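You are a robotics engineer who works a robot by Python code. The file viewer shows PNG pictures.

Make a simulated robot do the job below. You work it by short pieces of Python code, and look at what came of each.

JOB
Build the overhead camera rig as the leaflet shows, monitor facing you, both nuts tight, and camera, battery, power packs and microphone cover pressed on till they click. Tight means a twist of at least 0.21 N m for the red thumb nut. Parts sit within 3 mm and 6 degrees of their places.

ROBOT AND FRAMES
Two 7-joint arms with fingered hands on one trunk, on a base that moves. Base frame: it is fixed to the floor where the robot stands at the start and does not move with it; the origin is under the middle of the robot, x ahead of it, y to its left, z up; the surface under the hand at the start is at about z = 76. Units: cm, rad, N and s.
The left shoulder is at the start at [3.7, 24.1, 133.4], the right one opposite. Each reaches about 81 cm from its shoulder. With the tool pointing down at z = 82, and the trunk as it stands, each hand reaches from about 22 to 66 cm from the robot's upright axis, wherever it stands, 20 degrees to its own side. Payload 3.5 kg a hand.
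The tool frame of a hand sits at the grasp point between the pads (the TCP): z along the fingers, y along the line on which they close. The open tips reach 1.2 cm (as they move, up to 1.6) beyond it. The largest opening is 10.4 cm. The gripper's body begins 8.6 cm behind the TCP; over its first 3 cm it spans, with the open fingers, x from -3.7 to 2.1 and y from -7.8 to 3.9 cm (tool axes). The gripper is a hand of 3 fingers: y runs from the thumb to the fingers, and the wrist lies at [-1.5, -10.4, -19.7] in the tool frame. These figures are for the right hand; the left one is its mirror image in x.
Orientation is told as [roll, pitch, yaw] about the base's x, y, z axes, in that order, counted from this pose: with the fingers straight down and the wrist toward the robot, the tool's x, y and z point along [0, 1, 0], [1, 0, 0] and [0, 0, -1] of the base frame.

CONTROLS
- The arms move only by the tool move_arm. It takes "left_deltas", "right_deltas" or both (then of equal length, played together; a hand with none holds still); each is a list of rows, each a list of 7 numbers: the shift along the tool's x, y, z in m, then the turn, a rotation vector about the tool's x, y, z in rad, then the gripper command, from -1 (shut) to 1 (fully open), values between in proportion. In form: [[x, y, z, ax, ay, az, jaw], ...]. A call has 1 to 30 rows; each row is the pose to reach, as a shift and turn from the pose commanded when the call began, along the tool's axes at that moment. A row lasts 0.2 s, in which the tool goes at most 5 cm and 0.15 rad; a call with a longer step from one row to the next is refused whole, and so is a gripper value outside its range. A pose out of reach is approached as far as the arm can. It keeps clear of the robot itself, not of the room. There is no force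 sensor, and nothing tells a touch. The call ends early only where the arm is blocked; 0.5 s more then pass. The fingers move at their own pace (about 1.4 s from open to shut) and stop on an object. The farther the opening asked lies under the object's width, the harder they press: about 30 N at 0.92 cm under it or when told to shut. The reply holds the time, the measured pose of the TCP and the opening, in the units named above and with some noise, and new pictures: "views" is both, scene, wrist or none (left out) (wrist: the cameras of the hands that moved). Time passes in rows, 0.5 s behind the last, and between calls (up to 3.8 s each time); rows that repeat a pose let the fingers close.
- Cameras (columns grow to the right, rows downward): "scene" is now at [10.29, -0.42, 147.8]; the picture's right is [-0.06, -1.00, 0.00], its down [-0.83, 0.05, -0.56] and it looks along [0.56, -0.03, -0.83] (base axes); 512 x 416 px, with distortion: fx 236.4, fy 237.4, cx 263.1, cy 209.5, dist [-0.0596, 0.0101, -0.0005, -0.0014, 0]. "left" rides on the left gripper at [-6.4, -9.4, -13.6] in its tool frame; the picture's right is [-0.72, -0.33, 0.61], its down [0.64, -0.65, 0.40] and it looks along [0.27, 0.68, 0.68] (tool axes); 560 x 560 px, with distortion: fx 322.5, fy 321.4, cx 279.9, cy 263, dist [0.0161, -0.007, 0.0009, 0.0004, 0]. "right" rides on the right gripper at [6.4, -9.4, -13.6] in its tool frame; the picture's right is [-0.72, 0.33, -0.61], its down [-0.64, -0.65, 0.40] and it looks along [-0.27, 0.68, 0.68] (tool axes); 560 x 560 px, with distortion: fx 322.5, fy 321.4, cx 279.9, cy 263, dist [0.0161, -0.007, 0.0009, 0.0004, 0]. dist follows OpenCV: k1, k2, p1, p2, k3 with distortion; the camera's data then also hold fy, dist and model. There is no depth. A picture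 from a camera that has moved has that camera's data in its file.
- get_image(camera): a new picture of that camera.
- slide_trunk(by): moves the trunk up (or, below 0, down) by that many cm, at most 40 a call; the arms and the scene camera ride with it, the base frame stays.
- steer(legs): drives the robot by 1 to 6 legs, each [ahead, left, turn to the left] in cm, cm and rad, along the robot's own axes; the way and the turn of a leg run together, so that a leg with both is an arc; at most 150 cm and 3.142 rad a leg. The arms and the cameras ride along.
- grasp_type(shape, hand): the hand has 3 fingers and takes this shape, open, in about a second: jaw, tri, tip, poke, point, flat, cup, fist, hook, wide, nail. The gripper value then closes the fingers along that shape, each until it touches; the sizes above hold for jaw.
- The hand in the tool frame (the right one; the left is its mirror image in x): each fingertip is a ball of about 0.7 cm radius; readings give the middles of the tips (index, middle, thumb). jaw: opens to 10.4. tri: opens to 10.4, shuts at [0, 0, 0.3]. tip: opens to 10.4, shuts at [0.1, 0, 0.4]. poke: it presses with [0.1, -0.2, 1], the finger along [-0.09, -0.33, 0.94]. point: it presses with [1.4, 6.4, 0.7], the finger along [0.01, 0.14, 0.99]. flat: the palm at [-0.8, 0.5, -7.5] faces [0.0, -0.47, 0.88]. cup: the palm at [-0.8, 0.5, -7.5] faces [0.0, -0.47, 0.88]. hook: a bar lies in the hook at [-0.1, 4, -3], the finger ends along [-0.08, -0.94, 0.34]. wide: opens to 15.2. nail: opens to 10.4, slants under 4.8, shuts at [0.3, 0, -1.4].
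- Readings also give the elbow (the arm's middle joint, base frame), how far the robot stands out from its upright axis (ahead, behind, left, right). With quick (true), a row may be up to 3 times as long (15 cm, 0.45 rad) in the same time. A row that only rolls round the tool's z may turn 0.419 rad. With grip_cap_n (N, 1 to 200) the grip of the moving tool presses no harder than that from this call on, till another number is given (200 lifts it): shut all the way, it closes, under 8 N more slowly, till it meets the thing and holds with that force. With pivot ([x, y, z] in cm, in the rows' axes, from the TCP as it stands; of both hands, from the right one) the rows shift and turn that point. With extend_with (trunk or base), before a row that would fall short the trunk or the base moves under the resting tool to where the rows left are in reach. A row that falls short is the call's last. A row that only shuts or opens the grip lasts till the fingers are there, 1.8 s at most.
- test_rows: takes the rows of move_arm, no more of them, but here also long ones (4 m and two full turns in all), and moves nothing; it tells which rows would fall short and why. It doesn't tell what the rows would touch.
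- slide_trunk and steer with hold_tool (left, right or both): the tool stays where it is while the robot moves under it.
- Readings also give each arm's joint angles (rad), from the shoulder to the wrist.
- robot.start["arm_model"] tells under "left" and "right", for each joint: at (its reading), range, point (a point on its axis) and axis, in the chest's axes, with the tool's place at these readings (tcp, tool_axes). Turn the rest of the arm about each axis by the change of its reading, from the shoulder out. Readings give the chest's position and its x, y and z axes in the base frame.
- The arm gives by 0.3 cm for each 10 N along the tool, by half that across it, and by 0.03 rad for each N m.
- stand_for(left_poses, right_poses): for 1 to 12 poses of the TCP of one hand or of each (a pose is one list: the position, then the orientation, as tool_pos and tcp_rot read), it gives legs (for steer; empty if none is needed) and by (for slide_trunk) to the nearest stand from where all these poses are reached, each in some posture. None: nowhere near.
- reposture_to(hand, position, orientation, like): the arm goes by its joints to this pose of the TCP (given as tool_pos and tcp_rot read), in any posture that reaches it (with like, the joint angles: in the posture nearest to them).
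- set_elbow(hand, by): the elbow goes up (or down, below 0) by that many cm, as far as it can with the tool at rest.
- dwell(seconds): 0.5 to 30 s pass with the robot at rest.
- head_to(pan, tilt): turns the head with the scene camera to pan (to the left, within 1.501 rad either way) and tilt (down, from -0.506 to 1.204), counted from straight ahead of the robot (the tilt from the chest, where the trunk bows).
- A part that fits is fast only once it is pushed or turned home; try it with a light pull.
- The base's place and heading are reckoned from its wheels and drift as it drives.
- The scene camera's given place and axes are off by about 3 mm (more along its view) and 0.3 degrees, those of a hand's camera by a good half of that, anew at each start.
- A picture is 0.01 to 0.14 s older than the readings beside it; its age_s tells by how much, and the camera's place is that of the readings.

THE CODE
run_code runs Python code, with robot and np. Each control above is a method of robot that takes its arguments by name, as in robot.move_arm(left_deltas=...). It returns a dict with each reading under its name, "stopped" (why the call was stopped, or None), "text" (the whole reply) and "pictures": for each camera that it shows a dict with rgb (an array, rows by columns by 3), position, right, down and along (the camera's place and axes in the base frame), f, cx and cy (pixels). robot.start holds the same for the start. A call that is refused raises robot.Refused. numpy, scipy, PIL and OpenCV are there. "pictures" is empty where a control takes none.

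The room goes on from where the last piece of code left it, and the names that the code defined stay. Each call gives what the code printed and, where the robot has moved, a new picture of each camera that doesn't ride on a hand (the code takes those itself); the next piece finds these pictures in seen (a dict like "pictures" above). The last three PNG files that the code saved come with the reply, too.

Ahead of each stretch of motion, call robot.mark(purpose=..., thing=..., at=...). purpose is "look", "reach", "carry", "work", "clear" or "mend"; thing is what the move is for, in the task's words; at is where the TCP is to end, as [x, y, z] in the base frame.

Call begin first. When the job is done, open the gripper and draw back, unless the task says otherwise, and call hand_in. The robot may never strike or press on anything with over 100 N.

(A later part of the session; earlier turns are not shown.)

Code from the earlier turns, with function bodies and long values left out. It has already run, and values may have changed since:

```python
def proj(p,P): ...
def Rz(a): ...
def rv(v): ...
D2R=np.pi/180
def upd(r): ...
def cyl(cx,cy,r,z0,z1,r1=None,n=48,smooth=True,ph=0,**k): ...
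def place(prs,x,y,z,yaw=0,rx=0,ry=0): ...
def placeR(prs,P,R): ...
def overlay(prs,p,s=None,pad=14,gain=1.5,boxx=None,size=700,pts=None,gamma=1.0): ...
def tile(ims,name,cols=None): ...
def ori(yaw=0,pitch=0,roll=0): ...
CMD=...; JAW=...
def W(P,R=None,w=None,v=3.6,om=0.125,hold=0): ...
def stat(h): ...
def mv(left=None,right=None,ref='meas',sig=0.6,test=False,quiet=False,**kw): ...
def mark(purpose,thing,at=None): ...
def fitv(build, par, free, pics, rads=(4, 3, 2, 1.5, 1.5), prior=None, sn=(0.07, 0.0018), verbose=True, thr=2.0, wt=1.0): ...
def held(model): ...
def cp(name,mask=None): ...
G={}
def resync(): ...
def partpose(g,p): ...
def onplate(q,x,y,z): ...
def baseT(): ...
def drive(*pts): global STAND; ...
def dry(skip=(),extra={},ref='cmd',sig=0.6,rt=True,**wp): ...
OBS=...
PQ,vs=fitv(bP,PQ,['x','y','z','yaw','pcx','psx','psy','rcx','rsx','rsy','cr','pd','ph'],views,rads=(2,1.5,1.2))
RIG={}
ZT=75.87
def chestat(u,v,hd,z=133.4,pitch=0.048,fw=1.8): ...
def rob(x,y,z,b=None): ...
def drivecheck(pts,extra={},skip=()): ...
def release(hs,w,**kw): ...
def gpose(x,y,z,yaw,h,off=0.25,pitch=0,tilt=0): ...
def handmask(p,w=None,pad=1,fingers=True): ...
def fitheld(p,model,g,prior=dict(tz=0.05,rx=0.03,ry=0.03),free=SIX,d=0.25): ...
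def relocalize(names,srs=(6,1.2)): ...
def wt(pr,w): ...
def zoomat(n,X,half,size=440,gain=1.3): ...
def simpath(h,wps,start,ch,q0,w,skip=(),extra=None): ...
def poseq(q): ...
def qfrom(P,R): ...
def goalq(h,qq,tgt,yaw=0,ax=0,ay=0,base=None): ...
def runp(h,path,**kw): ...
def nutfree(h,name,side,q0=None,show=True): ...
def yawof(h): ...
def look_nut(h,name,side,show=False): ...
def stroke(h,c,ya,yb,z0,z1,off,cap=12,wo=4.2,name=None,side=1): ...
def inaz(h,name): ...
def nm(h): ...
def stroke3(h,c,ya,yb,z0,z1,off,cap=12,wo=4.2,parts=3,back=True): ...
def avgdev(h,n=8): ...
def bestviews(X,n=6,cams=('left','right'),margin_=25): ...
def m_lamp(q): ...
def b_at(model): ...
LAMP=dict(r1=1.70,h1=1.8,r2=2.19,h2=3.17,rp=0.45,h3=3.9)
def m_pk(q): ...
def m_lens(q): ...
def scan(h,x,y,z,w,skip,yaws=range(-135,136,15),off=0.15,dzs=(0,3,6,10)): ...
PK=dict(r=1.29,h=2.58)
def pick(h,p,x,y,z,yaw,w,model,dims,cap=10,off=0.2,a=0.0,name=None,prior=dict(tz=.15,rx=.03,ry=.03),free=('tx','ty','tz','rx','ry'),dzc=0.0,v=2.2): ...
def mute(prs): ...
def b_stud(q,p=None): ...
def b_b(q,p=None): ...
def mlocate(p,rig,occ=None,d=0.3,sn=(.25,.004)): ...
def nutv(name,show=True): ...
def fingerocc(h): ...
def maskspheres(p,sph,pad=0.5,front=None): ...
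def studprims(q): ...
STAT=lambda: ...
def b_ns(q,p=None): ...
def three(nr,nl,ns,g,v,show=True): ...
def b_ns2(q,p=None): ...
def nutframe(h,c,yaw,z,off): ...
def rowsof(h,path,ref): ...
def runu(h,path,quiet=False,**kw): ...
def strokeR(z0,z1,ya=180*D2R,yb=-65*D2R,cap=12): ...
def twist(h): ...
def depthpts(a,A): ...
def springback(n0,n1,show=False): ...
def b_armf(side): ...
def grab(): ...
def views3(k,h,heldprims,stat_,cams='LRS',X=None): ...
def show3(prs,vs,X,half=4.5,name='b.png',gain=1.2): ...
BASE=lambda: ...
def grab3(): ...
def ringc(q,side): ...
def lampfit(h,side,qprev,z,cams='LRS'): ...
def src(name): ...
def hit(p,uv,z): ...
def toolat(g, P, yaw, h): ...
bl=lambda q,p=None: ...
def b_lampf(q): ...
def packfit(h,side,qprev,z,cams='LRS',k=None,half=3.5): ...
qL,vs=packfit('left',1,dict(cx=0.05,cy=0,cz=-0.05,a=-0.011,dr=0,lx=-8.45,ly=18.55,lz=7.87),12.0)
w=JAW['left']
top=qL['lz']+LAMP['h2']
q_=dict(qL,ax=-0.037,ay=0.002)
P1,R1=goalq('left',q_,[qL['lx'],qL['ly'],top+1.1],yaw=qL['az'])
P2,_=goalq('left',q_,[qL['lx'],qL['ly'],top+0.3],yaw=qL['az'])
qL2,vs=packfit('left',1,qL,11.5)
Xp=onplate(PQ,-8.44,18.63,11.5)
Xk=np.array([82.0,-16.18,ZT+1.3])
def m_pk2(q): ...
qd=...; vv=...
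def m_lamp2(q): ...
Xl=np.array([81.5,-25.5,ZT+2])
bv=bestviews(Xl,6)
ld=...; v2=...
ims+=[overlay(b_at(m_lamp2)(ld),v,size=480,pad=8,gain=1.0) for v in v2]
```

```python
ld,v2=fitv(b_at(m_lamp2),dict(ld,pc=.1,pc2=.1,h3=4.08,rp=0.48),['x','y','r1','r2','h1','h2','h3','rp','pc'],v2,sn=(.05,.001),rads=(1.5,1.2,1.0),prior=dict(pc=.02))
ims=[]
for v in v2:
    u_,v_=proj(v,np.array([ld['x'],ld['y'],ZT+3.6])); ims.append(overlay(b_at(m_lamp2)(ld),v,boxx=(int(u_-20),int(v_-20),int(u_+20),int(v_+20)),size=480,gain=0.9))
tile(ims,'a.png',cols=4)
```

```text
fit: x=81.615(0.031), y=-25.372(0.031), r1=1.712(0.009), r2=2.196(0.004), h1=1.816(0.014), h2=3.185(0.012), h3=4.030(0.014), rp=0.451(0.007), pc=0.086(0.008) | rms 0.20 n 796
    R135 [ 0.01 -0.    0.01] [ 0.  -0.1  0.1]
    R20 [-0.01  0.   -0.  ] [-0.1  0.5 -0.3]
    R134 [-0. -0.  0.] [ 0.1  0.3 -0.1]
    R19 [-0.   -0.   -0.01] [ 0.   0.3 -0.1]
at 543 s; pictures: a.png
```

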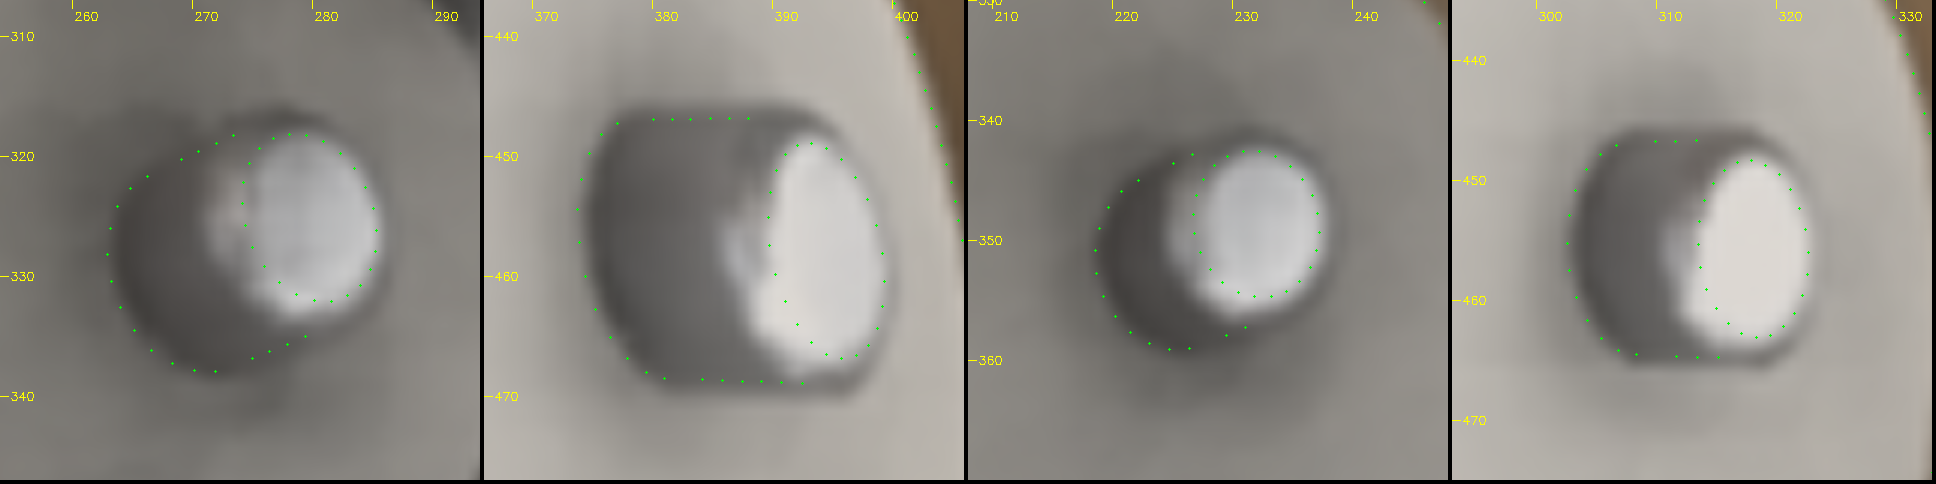

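```python
LAMP.update(r1=1.71,h1=1.81,r2=2.196,h2=3.19,h3=4.04,rp=0.485,pc=0.11,pc2=0.11); PK.update(r=1.28,h=2.585,c=0.156,c2=0.157)
m_pk=m_pk2; m_lamp=m_lamp2
def b_lampf(q): return placeR(m_lamp(LAMP),onplate(PQ,q['lx'],q['ly'],q['lz']),Rz(PQ['yaw'])@rv([q.get('lax',0),q.get('lay',0)+q['dr'],0]))
def relpin(qq):
    Rl=rv([qq.get('lax',0),qq.get('lay',0)+qq['dr'],0]); e=Rl.T@(np.array([qq['px']-qq['lx'],qq['py']-qq['ly'],qq['pz']-qq['lz']])); return e-[0,0,LAMP['h2']]
def packfit(h,side,qprev,z,cams='LRS',k=None,half=3.5):
    k=k or grab3(); p=cp(h[0].upper()+str(k)); g=G[h]=fitheld(p,m_pk,G[h],prior=dict(tz=.05,rx=.02,ry=.02),free=['tx','ty','tz','rx','ry'],d=0.15)
    X=onplate(PQ,-8.5,18.5*side,z)
    vs=views3(k,h,held(m_pk)(g,p)+b_armf(side)(qprev)+b_lampf(qprev),BASE(),X=X,cams=cams)
    q0=dict(qprev,**qfrom(*partpose(g,vs[cams.index(h[0].upper())]))); q0.update(lax=0,lay=0)
    bl=lambda q,p=None: BASE()+[wt(x,3) for x in b_armf(side)(q)+b_lampf(q)+placeR(m_pk(PK),*poseq(q))]
    qq,vs=fitv(bl,q0,['px','py','pz','ax','ay','lx','ly','lz','lax','lay','cx','cy','cz','a','dr'],vs,rads=(5,4,3,2,1.5,1.2),sn=(.1,.002),wt=.3,prior=dict(ax=.02,ay=.02,lax=.01,lay=.01,cx=.1,cy=.1,cz=.1,dr=.02))
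    print('ring',ringc(qq,side),'pack-lamp',relpin(qq)); show3(bl(qq),vs,X,half=half); return qq,vs
G['left'].update(tx=0.35,ty=0.0,tz=1.78,rx=0,ry=0)
qa_,_=packfit('left',1,qL,12,k=140)
qL2,vs=packfit('left',1,qL2,11.5,k=141)
```

```text
Traceback (most recent call last):
  File "code59", line 26, in fitheld
    return mfit(held(model),g,free,[p],[{},{'ty':d},{'ty':-d},{'tx':d},{'tx':-d}],prior)
  File "code59", line 20, in mfit
    g2=fit(build,g2,list(free),pics,rads=rads,prior=prior,verbose=False); sc=np.mean([score(build(g2,p),p) for p in pics])
  File "code28", line 19, in b
    P,R=toolof(p); t,M=inhand(g); return placeR(model(g),P+R@t,R@M)
                                                ~~~~~^^^
  File "code250", line 1, in m_pk2
    def m_pk2(q): return [cyl(0,0,q['r'],0,q['h']-q['c2'],use='bvt'),cyl(0,0,q['r'],q['h']-q['c2'],q['h'],q['r']-q['c'],use='t')]
                                                  ~^^^^^^
KeyError: 'c2'
at 543 s; pictures: none, as the robot has not moved
```

```python
G['left'].update(PK)
qa_,_=packfit('left',1,qL,12,k=140)
qL2,vs=packfit('left',1,qL2,11.5,k=141)
```

```text
score 0.62 {'tx': 0.414, 'ty': 0.034, 'tz': 1.806, 'rx': 0.012, 'ry': -0.009}
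view score 0.56 [ 0.04 -0.1  -0.1 ]
view score 0.91 [-0.18 -0.23 -0.03]
view score 0.88 [-0.02  0.17 -0.01]
fit: px=-8.399(0.023), py=18.428(0.031), pz=12.830(0.030), ax=-0.032(0.009), ay=0.001(0.005), lx=-8.448(0.026), ly=18.610(0.023), lz=7.885(0.019), lax=-0.006(0.006), lay=0.001(0.007), cx=0.079(0.017), cy=0.002(0.014), cz=-0.090(0.022), a=-0.014(0.002), dr=0.005(0.003) | rms 0.11 n 3700
    L140 [ 0.02 -0.01 -0.01] [-0.3 -0.5  0.4]
    R140 [ 0.  0. -0.] [-0.   0.2  0.7]
    S140 [ 0.01  0.01 -0.  ] [ 0.  -0.  -0.7]
ring [-8.43 18.62  9.67] pack-lamp [ 0.02 -0.21  1.75]
score 0.64 {'tx': 0.401, 'ty': 0.057, 'tz': 1.82, 'rx': 0.01, 'ry': -0.019}
view score 0.59 [ 0.2   0.03 -0.06]
view score 0.90 [-0.11 -0.17 -0.1 ]
view score 0.87 [0.02 0.17 0.03]
fit: px=-8.424(0.022), py=18.631(0.028), pz=11.401(0.027), ax=-0.004(0.009), ay=0.009(0.005), lx=-8.303(0.025), ly=18.639(0.023), lz=7.575(0.019), lax=-0.015(0.006), lay=-0.008(0.007), cx=0.099(0.017), cy=0.010(0.014), cz=-0.099(0.022), a=-0.014(0.002), dr=-0.030(0.003) | rms 0.11 n 3692
    L141 [ 0.   -0.01 -0.02] [-0.3 -0.  -0. ]
    R141 [ 0.01 -0.01  0.  ] [-0.5  0.2  1. ]
    S141 [0.01 0.   0.  ] [-0.1  0.1 -0.6]
ring [-8.43 18.63  9.36] pack-lamp [ 0.02 -0.06  0.64]
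at 543 s; pictures: b.png
```

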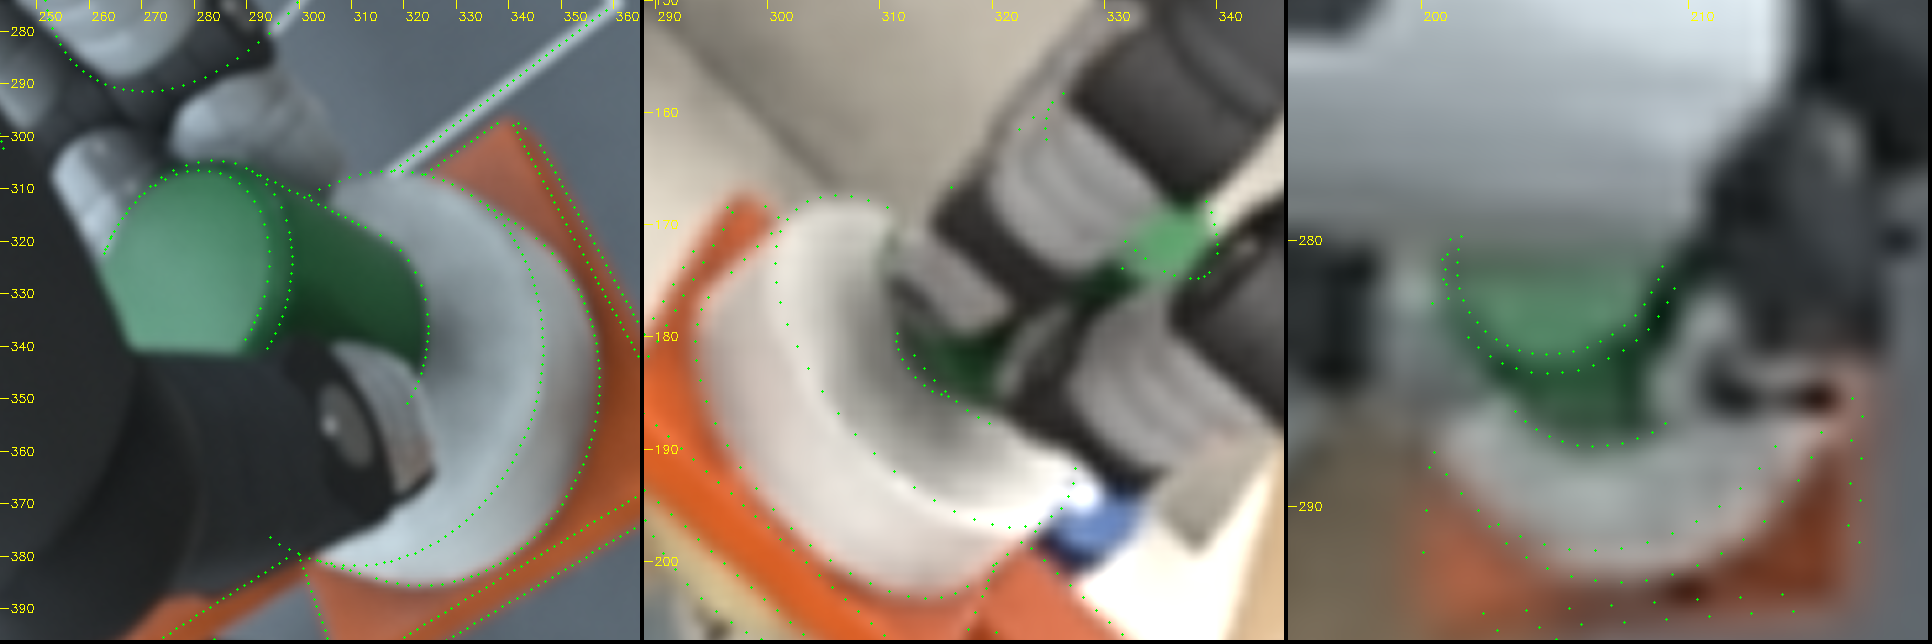

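```python
stat('left'); print(CMD['left'][0],JAW['left'])
Pc,Rc=CMD['left']; w=JAW['left']; d=Rz(PQ['yaw'])@np.array([-0.02,0.05,0])
mark('work','green power pack',Pc+d+[0,0,-0.4])
runp('left',[(Pc+d+[0,0,-0.2],Rc,w),(Pc+d+[0,0,-0.4],Rc,w)])
qL3,vs=packfit('left',1,qL2,11.2)
```

```text
left t=543.3 [ 44.05 -45.78  90.39] rpy [  0.8   -0.34 -87.87] dev [-0.12 -0.03  0.24] drot(mrad) [-3.  0.  2.] w 1.72 elb [ 20. -25. 117.] q [ 0.47  0.34 -0.9   1.32  1.2  -1.13 -1.3 ]
[ 44.17 -45.75  90.15] 0.8
left t=544.0 [ 44.07 -45.71  90.07] rpy [  0.8   -0.46 -87.82] dev [-0.07 -0.02  0.32] drot(mrad) [-5.  0.  3.] w 1.69 elb [ 20. -25. 117.] q [ 0.47  0.33 -0.9   1.3   1.2  -1.13 -1.31]
score 0.63 {'tx': 0.397, 'ty': 0.079, 'tz': 1.831, 'rx': 0.009, 'ry': -0.026}
view score 0.57 [ 0.26  0.   -0.06]
view score 0.90 [-0.07 -0.16 -0.1 ]
view score 0.87 [0.04 0.17 0.06]
fit: px=-8.482(0.021), py=18.699(0.027), pz=11.128(0.024), ax=-0.010(0.008), ay=0.015(0.005), lx=-8.287(0.025), ly=18.698(0.023), lz=7.389(0.019), lax=-0.013(0.007), lay=-0.008(0.007), cx=0.087(0.017), cy=0.014(0.014), cz=-0.115(0.023), a=-0.020(0.002), dr=-0.050(0.003) | rms 0.11 n 3702
    L142 [ 0.01 -0.   -0.01] [ 0.  -0.1 -0.2]
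    R142 [ 0.01 -0.01  0.01] [-0.4  0.   0.9]
    S142 [ 0.01 -0.   -0.  ] [-0.1  0.1 -0.3]
ring [-8.45 18.69  9.18] pack-lamp [ 0.02 -0.05  0.55]
at 544 s; pictures: scene, b.png
```

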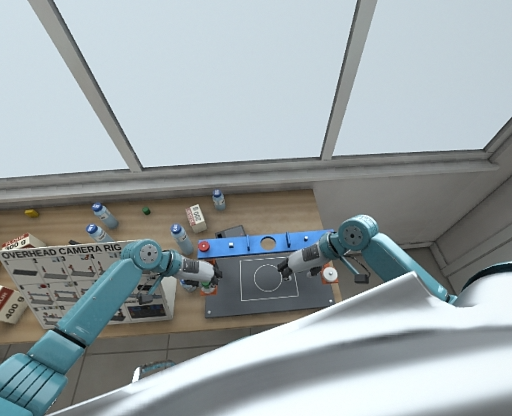

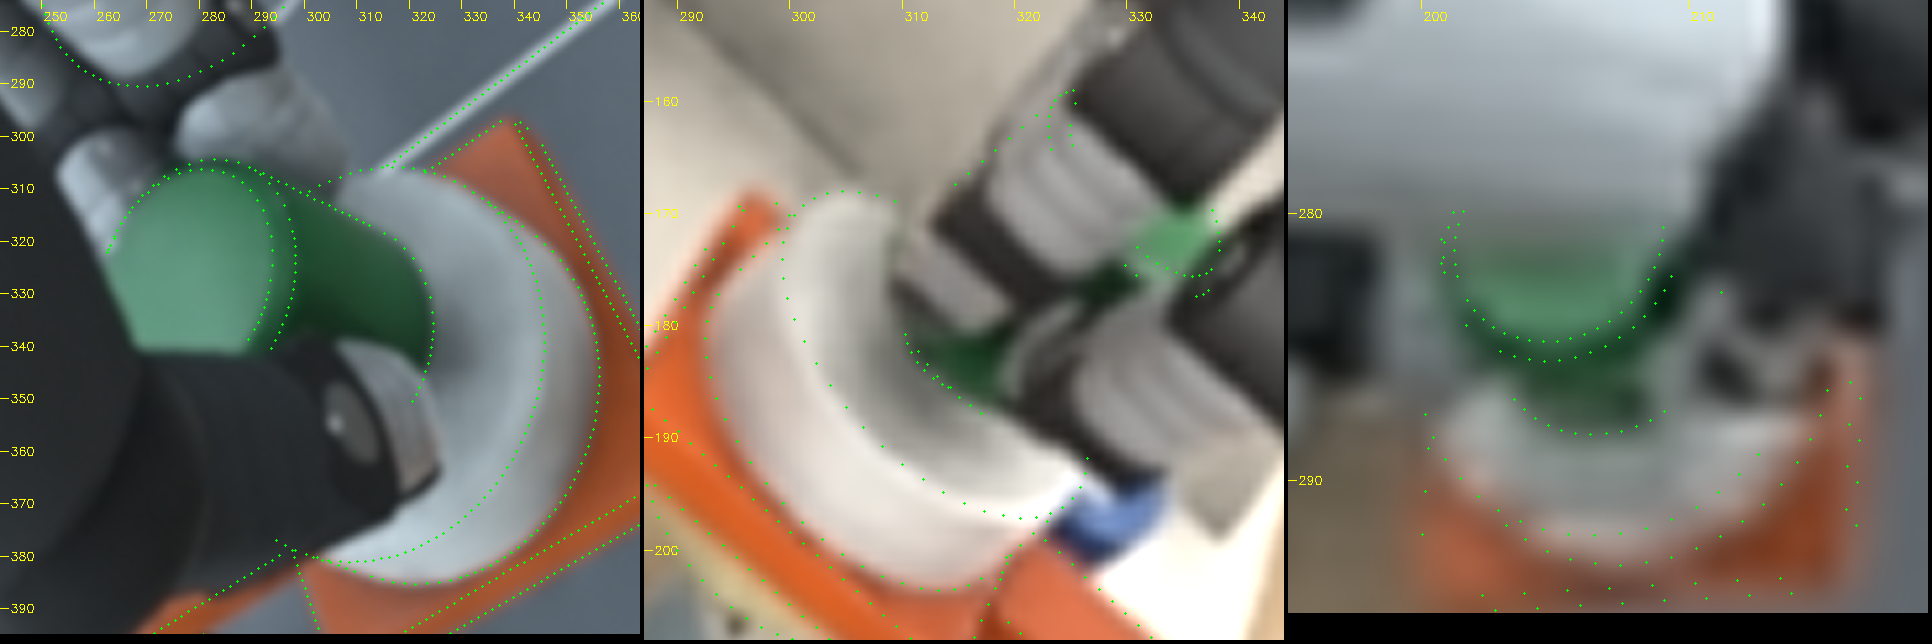

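```python
def pressrows(h,dz,dx=0,day=0,dy=0,n=2,piv=None):
    Pc,Rc=CMD[h]; out=[]; piv=Pc+[0,0,-1.6] if piv is None else piv
    for t in np.linspace(0,1,n+1)[1:]:
        D=rv(Rz(PQ['yaw'])@np.array([0,day*t,0])); out.append((piv+D@(Pc-piv)+Rz(PQ['yaw'])@np.array([dx,dy,dz])*t,D@Rc,JAW[h]))
    return out
runp('left',pressrows('left',-0.5,dx=-0.06,day=-0.05,n=3))
qL4,vs=packfit('left',1,dict(qL3,dr=-0.07,lz=7.2),11.0)
```

```text
left t=545.1 [ 43.95 -45.91  89.69] rpy [  3.78  -0.74 -87.93] dev [-0.05 -0.22  0.44] drot(mrad) [-8. -2.  2.] w 1.7 elb [ 19. -25. 117.] q [ 0.44  0.35 -0.9   1.34  1.18 -1.08 -1.33]
score 0.61 {'tx': 0.392, 'ty': 0.094, 'tz': 1.826, 'rx': 0.009, 'ry': -0.015}
view score 0.57 [ 0.26  0.07 -0.07]
view score 0.88 [-0.   -0.16 -0.1 ]
view score 0.84 [ 0.2  -0.02  0.2 ]
fit: px=-8.548(0.024), py=18.686(0.029), pz=10.747(0.027), ax=-0.012(0.009), ay=-0.049(0.005), lx=-8.293(0.026), ly=18.697(0.024), lz=7.221(0.020), lax=-0.006(0.007), lay=-0.003(0.007), cx=0.055(0.018), cy=0.028(0.014), cz=-0.101(0.024), a=-0.016(0.002), dr=-0.074(0.003) | rms 0.11 n 3681
    L143 [ 0.01 -0.   -0.  ] [ 0.1  0.  -0.5]
    R143 [ 0.02 -0.01  0.01] [-0.5 -0.3  0.7]
    S143 [-0.01 -0.01 -0.  ] [-0.2  0.2  0. ]
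ring [-8.49 18.66  8.99] pack-lamp [ 0.02 -0.03  0.35]
at 545 s; pictures: scene, b.png
```

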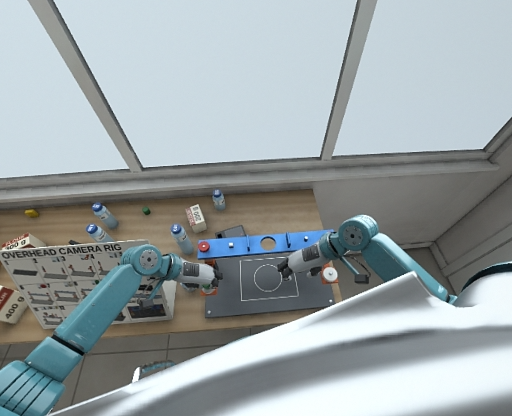

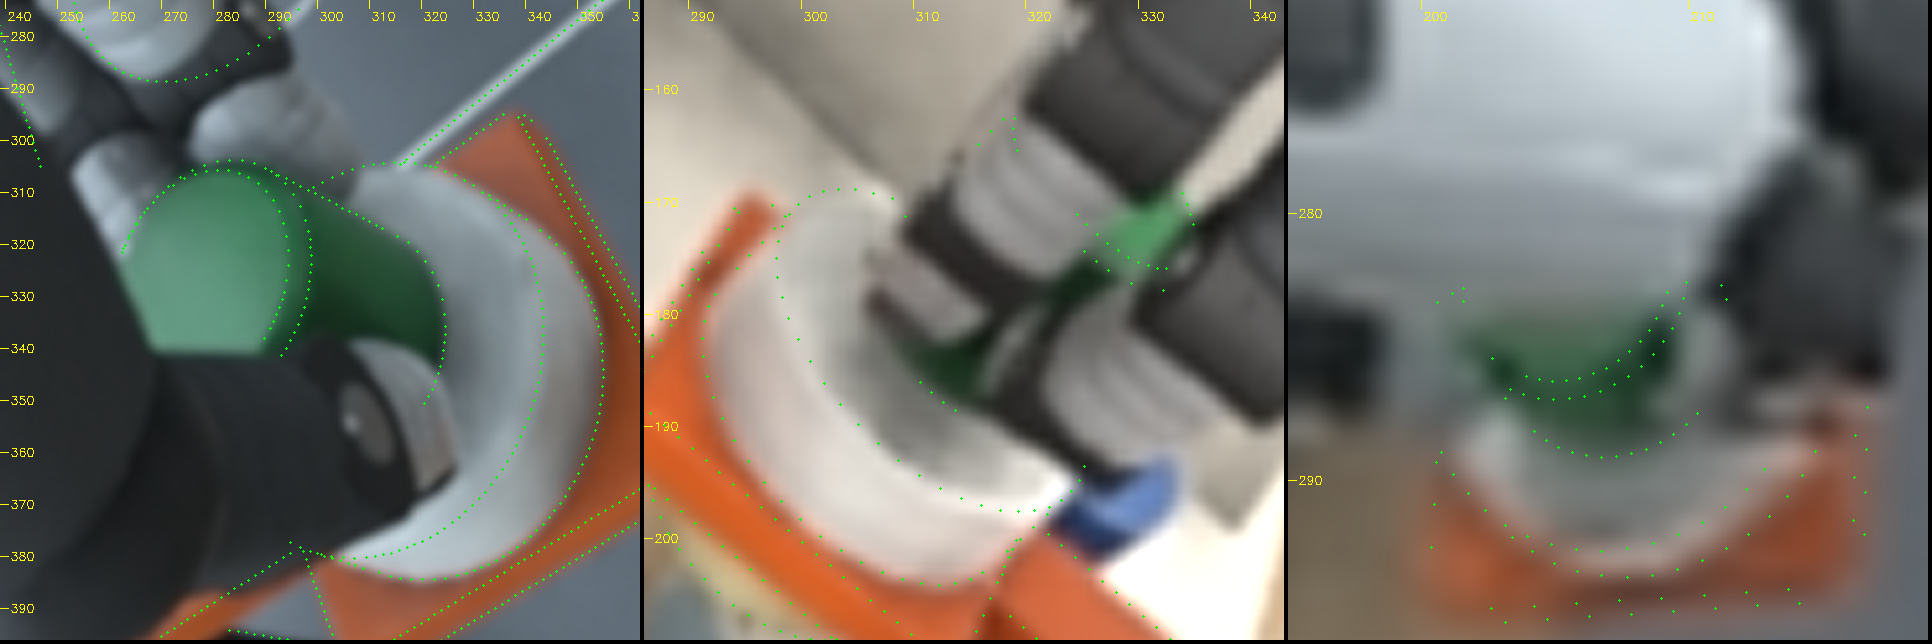

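```python
runp('left',pressrows('left',-0.6,dx=-0.05,day=-0.03,n=3))
qL5,vs=packfit('left',1,dict(qL4,dr=-0.09,lz=7.05),10.8)
```

```text
left t=546.2 [ 43.99 -45.78  89.32] rpy [  5.73  -0.63 -87.93] dev [ 0.08 -0.09  0.67] drot(mrad) [-4. -6.  2.] w 1.73 elb [ 18. -25. 117.] q [ 0.42  0.36 -0.9   1.36  1.16 -1.04 -1.34]
score 0.55 {'tx': 0.387, 'ty': 0.122, 'tz': 1.807, 'rx': 0.01, 'ry': -0.04}
view score 0.57 [ 0.25  0.04 -0.09]
view score 0.86 [ 0.08 -0.17 -0.03]
view score 0.83 [ 0.25 -0.02  0.32]
fit: px=-8.376(0.039), py=18.522(0.044), pz=10.439(0.033), ax=-0.004(0.012), ay=-0.074(0.010), lx=-8.360(0.026), ly=18.622(0.024), lz=7.424(0.020), lax=-0.007(0.007), lay=-0.001(0.007), cx=0.017(0.019), cy=0.040(0.015), cz=-0.099(0.022), a=-0.030(0.002), dr=-0.067(0.003) | rms 0.12 n 3676
    L144 [-0.01 -0.   -0.  ] [ 0.2  0.5 -0.5]
    R144 [ 0.03 -0.01  0.02] [-0.7 -0.6  0.9]
    S144 [-0.01 -0.03 -0.02] [-0.5  0.1 -0.1]
ring [-8.52 18.8   9.05] pack-lamp [ 0.19 -0.12 -0.18]
at 546 s; pictures: scene, b.png
```

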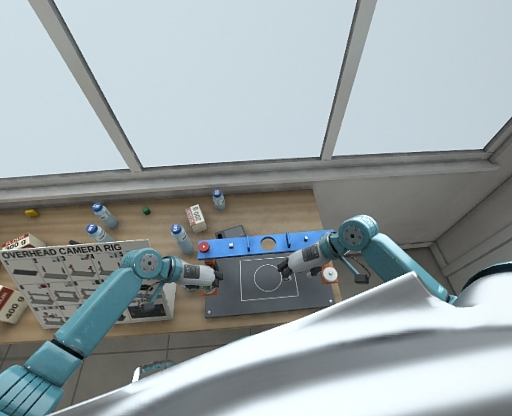

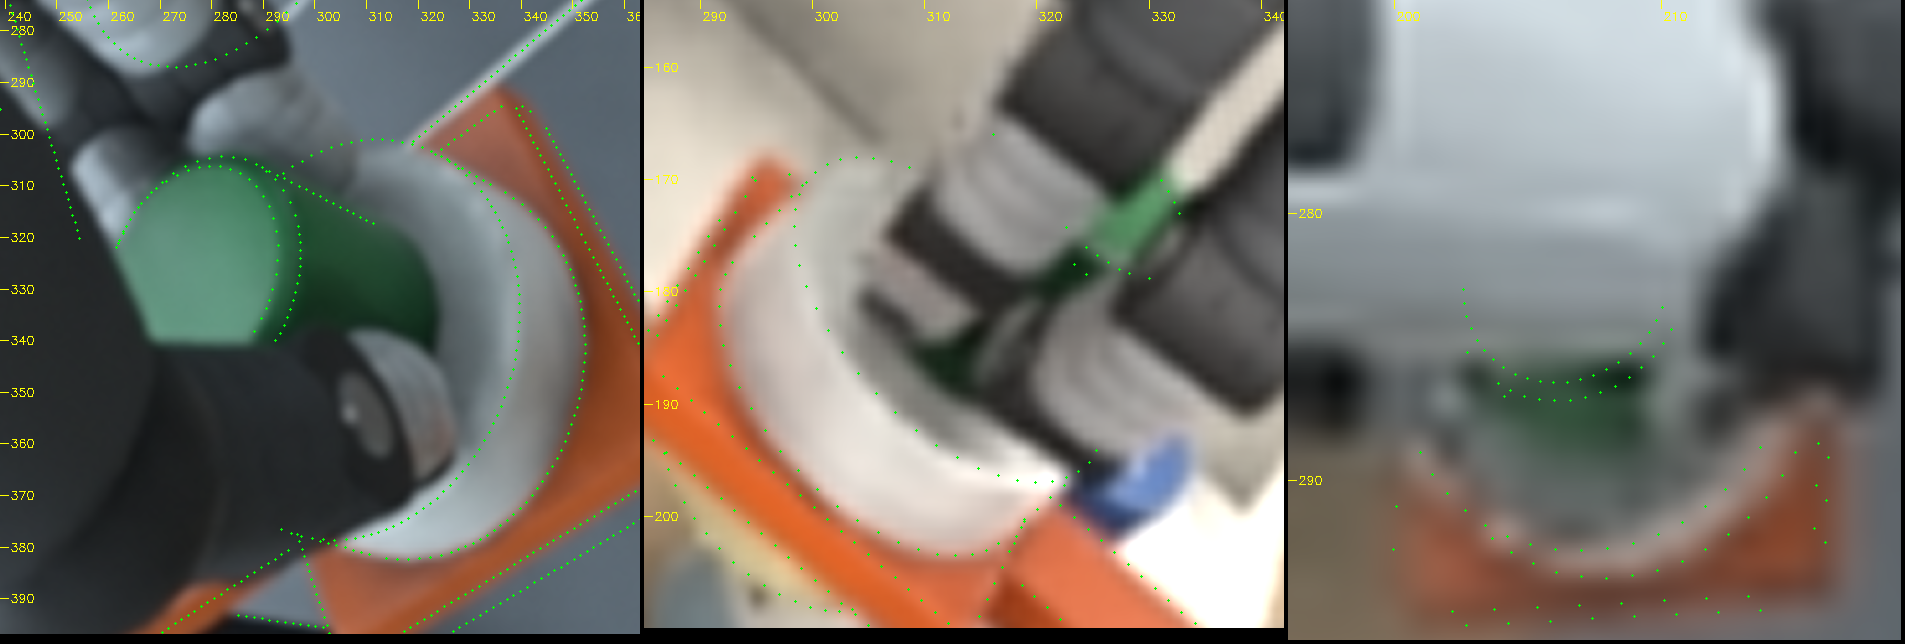

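```python
runp('left',pressrows('left',1.25,dx=0.1,dy=-0.1,day=0.08,n=4)+[(pressrows('left',1.6,dx=0.1,dy=-0.1,day=0.08,n=1)[0])])
qL6,vs=packfit('left',1,dict(qL5,dr=0.0,lz=8.2,a=-0.012,lx=-8.44,ly=18.6),11.3)
```

```text
left t=547.7 [ 44.21 -45.76  90.3 ] rpy [  0.92  -0.17 -87.93] dev [0.07 0.04 0.06] drot(mrad) [ 1. -2.  1.] w 1.67 elb [ 20. -25. 117.] q [ 0.47  0.34 -0.9   1.32  1.19 -1.13 -1.29]
score 0.59 {'tx': 0.402, 'ty': 0.055, 'tz': 1.81, 'rx': 0.016, 'ry': -0.029}
view score 0.59 [ 0.06 -0.08  0.  ]
view score 0.91 [-0.17 -0.16 -0.03]
view score 0.89 [-0.17  0.01 -0.09]
fit: px=-8.469(0.021), py=18.646(0.027), pz=11.499(0.023), ax=0.010(0.009), ay=0.012(0.005), lx=-8.497(0.026), ly=18.648(0.024), lz=8.275(0.020), lax=-0.001(0.006), lay=-0.005(0.007), cx=0.090(0.017), cy=-0.007(0.014), cz=-0.111(0.021), a=-0.023(0.001), dr=0.014(0.003) | rms 0.11 n 3712
    L145 [ 0.01 -0.01  0.  ] [-0.2 -0.3  0.1]
    R145 [-0.02 -0.02 -0.02] [-0.3  0.9  0.7]
    S145 [ 0.    0.   -0.01] [ 0.  -0.  -0.6]
ring [-8.41 18.69  9.73] pack-lamp [-0.   -0.01  0.03]
at 548 s; pictures: scene, b.png
```

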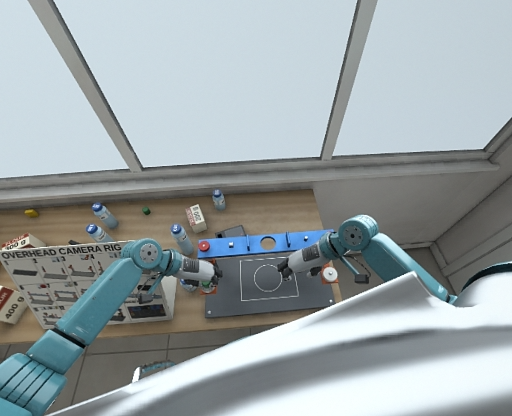

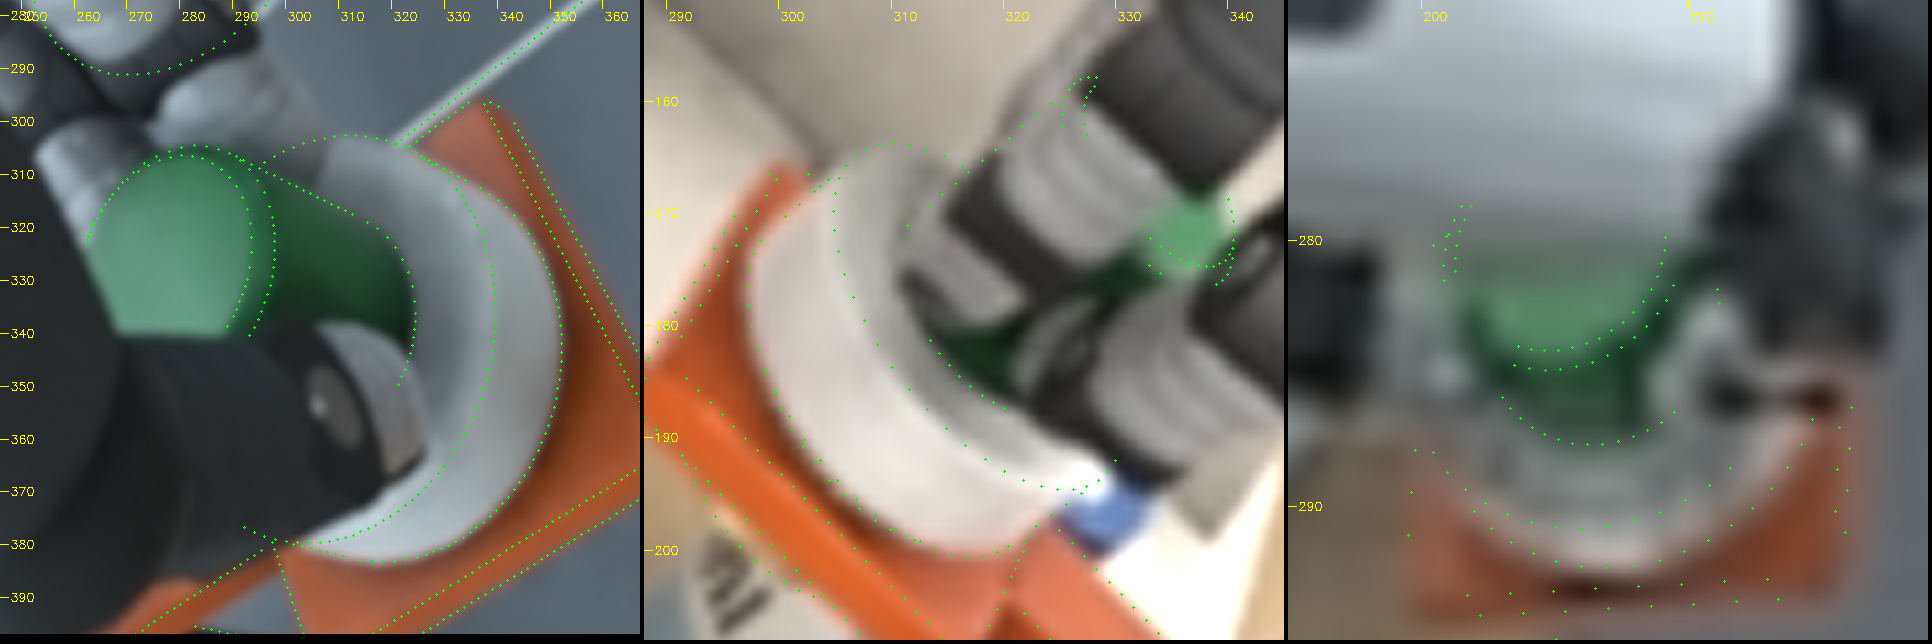

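```python
runp('left',pressrows('left',-0.55,dx=-0.02,dy=-0.24,n=3))
qL7,vs=packfit('left',1,dict(qL6,dr=0.0,lz=7.85,a=-0.005,ly=18.45),11.0)
mark('clear','green power pack',CMD['left'][0]+[0,0,15])
release(['left'],4.0)
qL0=np.array([0.63,0.48,-0.68,1.95,0.51,-1.49,0.51])
for st in [(12,45,-40),(12,40,-30),(12,36,-40),(12,42,-55),(12,30,-25)]:
    print(st); ch=chestat(st[0],st[1],st[2]*D2R,133)
    for yaw in(-30,-10):
        Pg,Rg=gpose(76.48,50.89,ZT+4.5,yaw*D2R,'left',off=0.2)
        P0=np.array([st[0],st[1],0])+Rz(st[2]*D2R)@[42,25,110]
        simpath('left',[(Pg+[-2,0,15],Rg),(Pg,Rg)],(P0,ori((st[2]-5)*D2R)),ch,qL0,6.4,skip=('lens','table'))
```

```text
left t=548.7 [ 43.97 -46.14  89.73] rpy [  0.92  -0.29 -87.82] dev [-0.15 -0.11  0.04] drot(mrad) [-1. -2.  3.] w 1.67 elb [ 20. -25. 117.] q [ 0.46  0.32 -0.91  1.3   1.19 -1.12 -1.3 ]
score 0.60 {'tx': 0.451, 'ty': 0.093, 'tz': 1.797, 'rx': 0.011, 'ry': -0.015}
view score 0.58 [ 0.21 -0.09 -0.05]
view score 0.90 [-0.09 -0.14  0.03]
view score 0.88 [ 0.13 -0.02  0.14]
fit: px=-8.380(0.034), py=18.242(0.041), pz=10.827(0.033), ax=-0.001(0.011), ay=0.001(0.009), lx=-8.421(0.025), ly=18.387(0.023), lz=7.755(0.019), lax=-0.001(0.006), lay=-0.001(0.007), cx=0.074(0.017), cy=-0.008(0.013), cz=-0.111(0.021), a=-0.001(0.001), dr=-0.012(0.003) | rms 0.11 n 3664
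    L146 [ 0.02 -0.01  0.  ] [-0.3 -0.5 -0.2]
    R146 [ 0.01 -0.02  0.  ] [-0.7  0.3  1.2]
    S146 [0.01 0.01 0.  ] [-0.   0.  -0.6]
ring [-8.45 18.5   9.5 ] pack-lamp [ 0.08 -0.15 -0.12]
left t=550.1 [ 44.23 -46.14  89.72] rpy [  0.92  -0.17 -87.93] dev [ 0.12 -0.1   0.03] drot(mrad) [ 1. -2.  1.] w 3.92 elb [ 20. -25. 117.] q [ 0.47  0.32 -0.91  1.3   1.19 -1.12 -1.31]
(12, 45, -40)
  q [ 0.16  0.73 -0.29  1.27  0.59 -0.64  0.29] err 0.00 marg 0.21 j4 maxdq 0.12 wall 4.1(finger), card 4.9(back), tray 7.1(thumb), batt 12.2(finger)
  q [ 0.17  0.66 -0.29  1.33  0.21 -0.82  0.83] err 0.00 marg 0.21 j4 maxdq 0.12 wall 3.7(finger), card 5.8(back), tray 6.6(thumb), batt 13.5(finger)
(12, 40, -30)
  q [ 0.36  0.65 -0.41  1.11  0.73 -0.63  0.03] err 0.00 marg 0.24 j4 maxdq 0.13 wall 4.1(finger), card 4.9(back), tray 7.1(thumb), batt 12.2(finger)
  q [ 0.34  0.59 -0.4   1.19  0.29 -0.76  0.64] err 0.00 marg 0.23 j4 maxdq 0.12 wall 3.7(finger), card 5.8(back), tray 6.6(thumb), batt 13.5(finger)
(12, 36, -40)
  q [-0.04  0.83 -0.12  1.26  0.87 -0.54  0.03] err 0.00 marg 0.19 j4 maxdq 0.12 wall 4.1(finger), card 4.9(back), tray 7.1(thumb), batt 12.2(finger)
  q [-0.05  0.75 -0.08  1.36  0.37 -0.7   0.66] err 0.00 marg 0.19 j4 maxdq 0.11 wall 3.7(finger), card 5.8(back), tray 6.6(thumb), batt 13.5(finger)
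(12, 42, -55)
  q [-0.42  0.73  0.27  1.43  0.71 -0.56  0.21] err 0.00 marg 0.14 j4 maxdq 0.18 wall 4.1(finger), card 4.9(back), tray 7.1(thumb), batt 12.2(finger)
  q [-0.37  0.66  0.26  1.51  0.27 -0.75  0.79] err 0.00 marg 0.13 j4 maxdq 0.16 wall 3.7(finger), card 5.8(back), tray 6.6(thumb), leaflet 13.2(finger)
(12, 30, -25)
  q [ 0.39  0.68 -0.35  0.96  1.05 -0.62 -0.41] err 0.01 marg 0.23 j4 maxdq 0.15 wall 4.1(finger), card 4.9(back), tray 7.1(thumb), batt 12.2(finger)
  q [ 0.33  0.65 -0.34  1.1   0.52 -0.66  0.34] err 0.00 marg 0.23 j4 maxdq 0.13 wall 3.7(finger), card 5.8(back), tray 6.6(thumb), batt 13.5(finger)
at 550 s; pictures: scene, b.png
```

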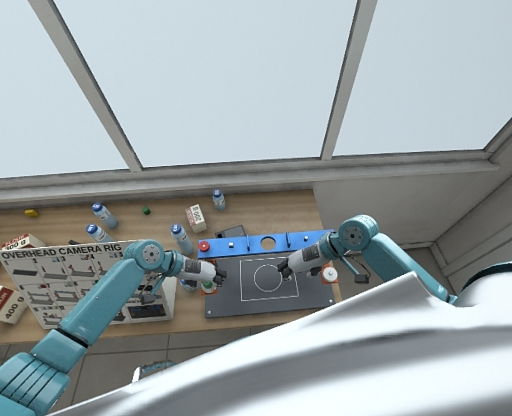

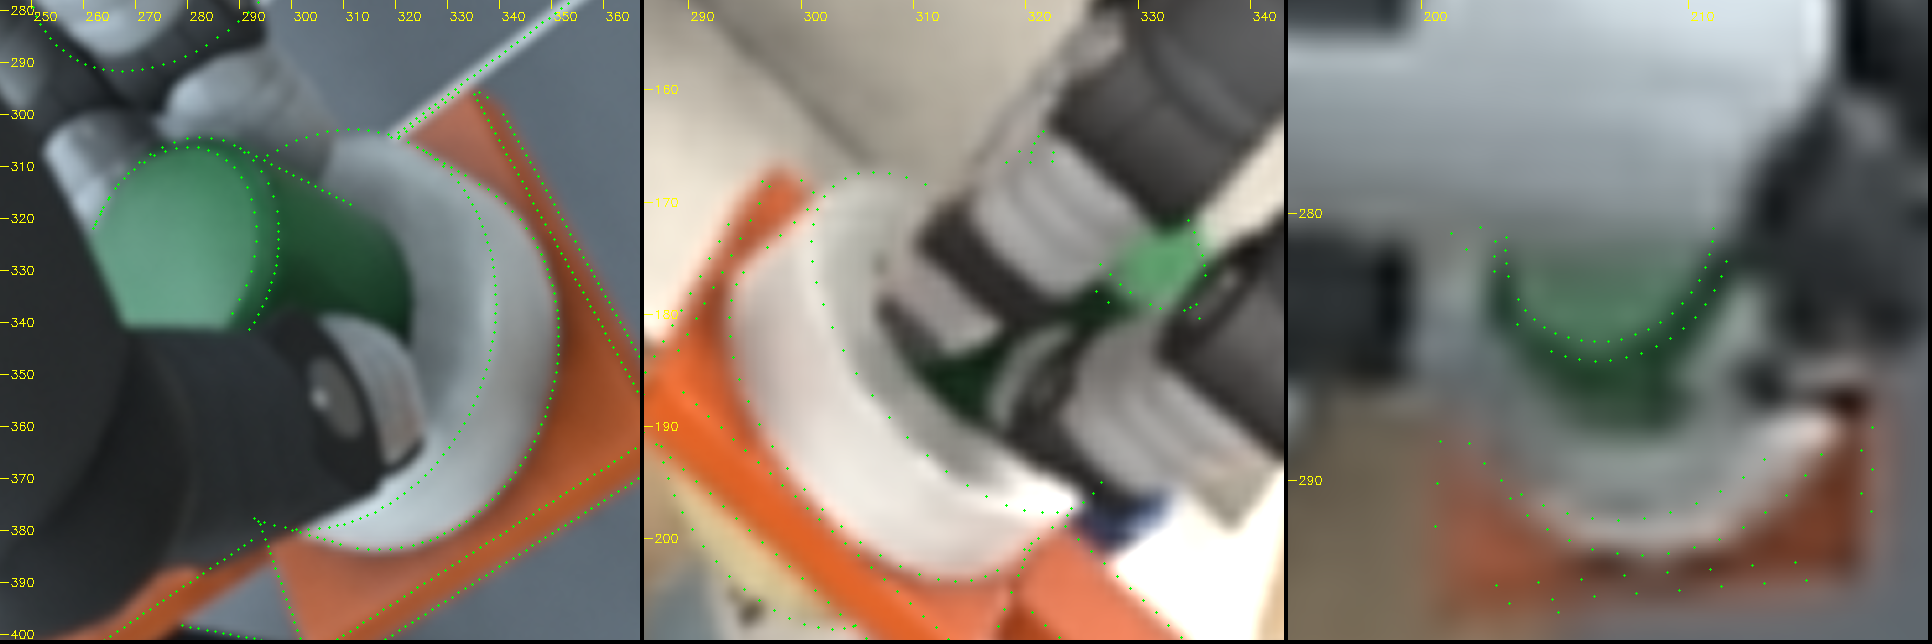

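```python
RIG['lampL']=OBS['lampL']=place(m_lamp(LAMP),*onplate(PQ,-8.44,18.45,7.87))
RIG['packL']=OBS['packL']=place(m_pk(PK),*onplate(PQ,-8.44,18.45,11.06))
EX={}
Pc,Rc=CMD['left']; hd=baseT()[2]
Lc=rob(48,27,114)
WL=[W(Pc+[0,0,5],Rc,4.0,v=2.5),W(Pc+[-0.5,0,17],Rc,5.2),W(Lc,ori(hd+5*D2R),6.4)]
WR=[W([43,-80,108],ori(70*D2R),4.0,v=2.0),W(rob(28,-38,120),ori(hd+28*D2R),4.0,v=2.0)]
dry(left=WL,right=WR,skip=('lampL','armL','packL'))
```

```text
left n 23 end [ 51.   -21.54 114.  ] rpy [ 0.  0. 20.] ikerr 0.01 q [ 0.47  0.62 -0.37  2.01  0.44 -1.58  0.61] elb [ 17. -17. 121.] | rbridge 3.5(finger@0), postL 3.6(finger@0)
right n 18 end [ 48.54 -89.51 120.  ] rpy [ 0.  0. 43.] ikerr 0.01 q [-0.32  0.74  0.77  2.4   1.31 -1.66 -0.22] elb [  21. -105.  122.] | 
arm-arm 15.3
every row is in reach
at 550 s; pictures: scene
```

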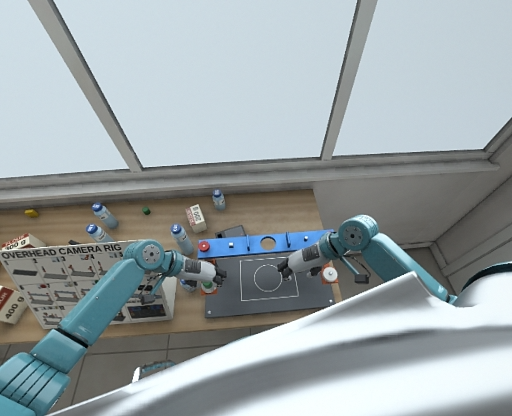

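```python
mv(left=WL,right=WR,ref='cmd')
k=grab3()
X=onplate(PQ,-8.5,18.5,11)
tile([zoomat('R%d'%k,X,6,size=600,gain=1.0),zoomat('S%d'%k,X,6,size=600,gain=1.0)],'a.png')
drivecheck([(12,32,-22*D2R)])
drivecheck([(11,-14,-3*D2R),(12,32,-22*D2R)])
print([ (k_,np.round(np.array([p_.V.min(0) for p_ in v_]).min(0),0),np.round(np.array([p_.V.max(0) for p_ in v_]).max(0),0)) for k_,v_ in OBS.items() if k_ in('card','tray')] if hasattr(OBS['card'][0],'V') else dir(OBS['card'][0]))
```

```text
left t=555.2 [ 50.9  -21.61 114.17] rpy [-0.06  0.   20.13] dev [-0.1  -0.07  0.17] drot(mrad) [-1. -0.  2.] w 6.32 elb [ 16. -17. 121.] q [ 0.46  0.61 -0.35  2.    0.43 -1.59  0.6 ]
right t=555.2 [ 48.61 -89.36 120.21] rpy [ 0.06 -0.17 42.82] dev [0.07 0.15 0.21] drot(mrad) [ 3. -2. -4.] w 4.12 elb [  21. -105.  123.] q [-0.31  0.74  0.77  2.4   1.31 -1.66 -0.21]
drive: max u 12.0 
drive: max u 12.0 
[('tray', array([37., 37., 76.]), array([65., 73., 79.])), ('card', array([69., 60., 76.]), array([ 88.,  99., 101.]))]
at 555 s; pictures: scene, a.png
```

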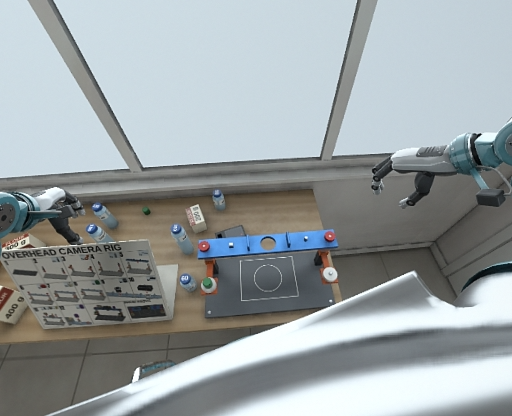

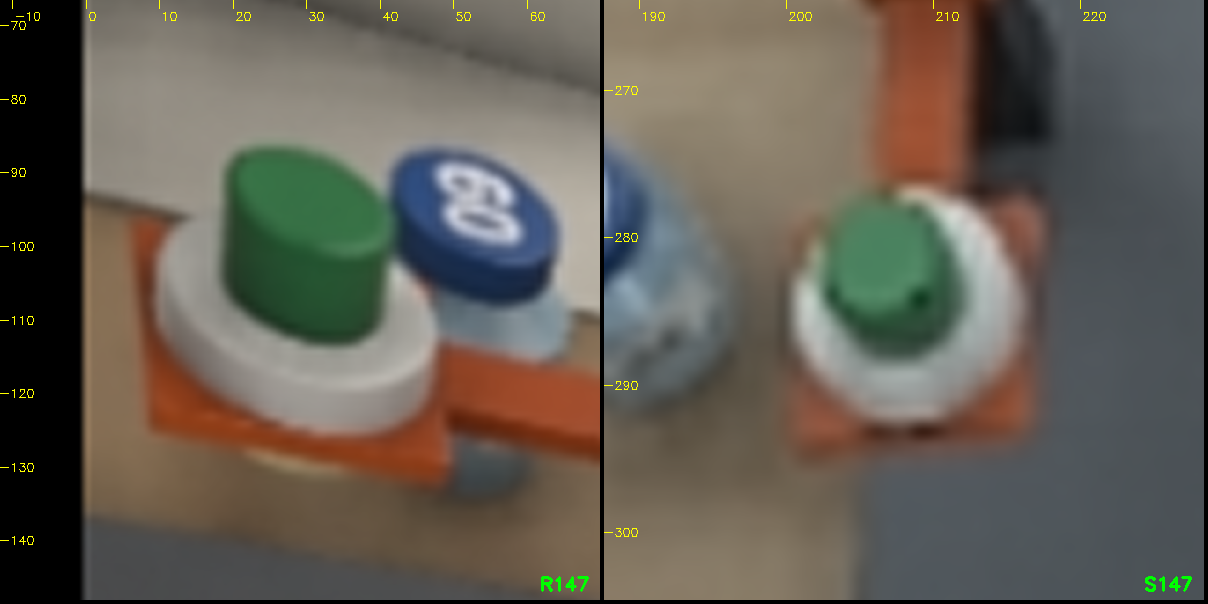

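```python
mark('reach','lens',[76.48,50.89,ZT+4.5])
drive((12,-14,-3*D2R),(12,32,-22*D2R))
upd(robot.slide_trunk(by=-10)); resync()
k=grab3()
relocalize(['S%d'%k,'L%d'%k,'R%d'%k]); resync(); print(baseT(),CMD['left'][0],CMD['right'][0]); stat('left'); stat('right')
tile([cp('L%d'%k)['rgb'],cp('R%d'%k)['rgb']],'a.png')
```

```text
t 560.7 baseT [11.79 32.17] -0.3957 chest [ 12.7   31.88 142.85] out [54.8, 24.0, 48.1, 53.1]
  left T [ 66.79  38.98 114.07] rpyT(deg) [ -0.11   0.11 -17.4 ] w 6.32 elb [ 41.83  63.45 121.2 ] q [0.461, 0.614, -0.353, 2.007, 0.431, -1.59, 0.597]
  right T [ 23.53 -13.5  120.13] rpyT(deg) [ 0.06 -0.11  5.4 ] w 4.12 elb [ -7.7   -9.49 122.66] q [-0.314, 0.745, 0.766, 2.403, 1.312, -1.655, -0.209]
reloc [ 0.03 -0.28  0.01] n [66 11 44] of 127 med 0.07
reloc [-0.02 -0.   -0.  ] n [66 15 44] of 125 med 0.05
base [11.81 31.93 -0.38]
[11.81 31.93 -0.38] [ 66.68  39.2  104.2 ] [ 24.05 -13.57 110.21]
left t=562.5 [ 66.68  39.2  104.2 ] rpy [ -0.11   0.11 -16.69] dev [0. 0. 0.] drot(mrad) [0. 0. 0.] w 6.32 elb [ 42.  62. 110.] q [ 0.44  0.56 -0.28  2.06  0.39 -1.64  0.54]
right t=562.5 [ 24.05 -13.57 110.21] rpy [ 0.06 -0.23  6.12] dev [0. 0. 0.] drot(mrad) [0. 0. 0.] w 4.12 elb [ -9. -10. 114.] q [-0.42  0.79  0.84  2.43  1.36 -1.56 -0.2 ]
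at 563 s; pictures: scene, a.png
```

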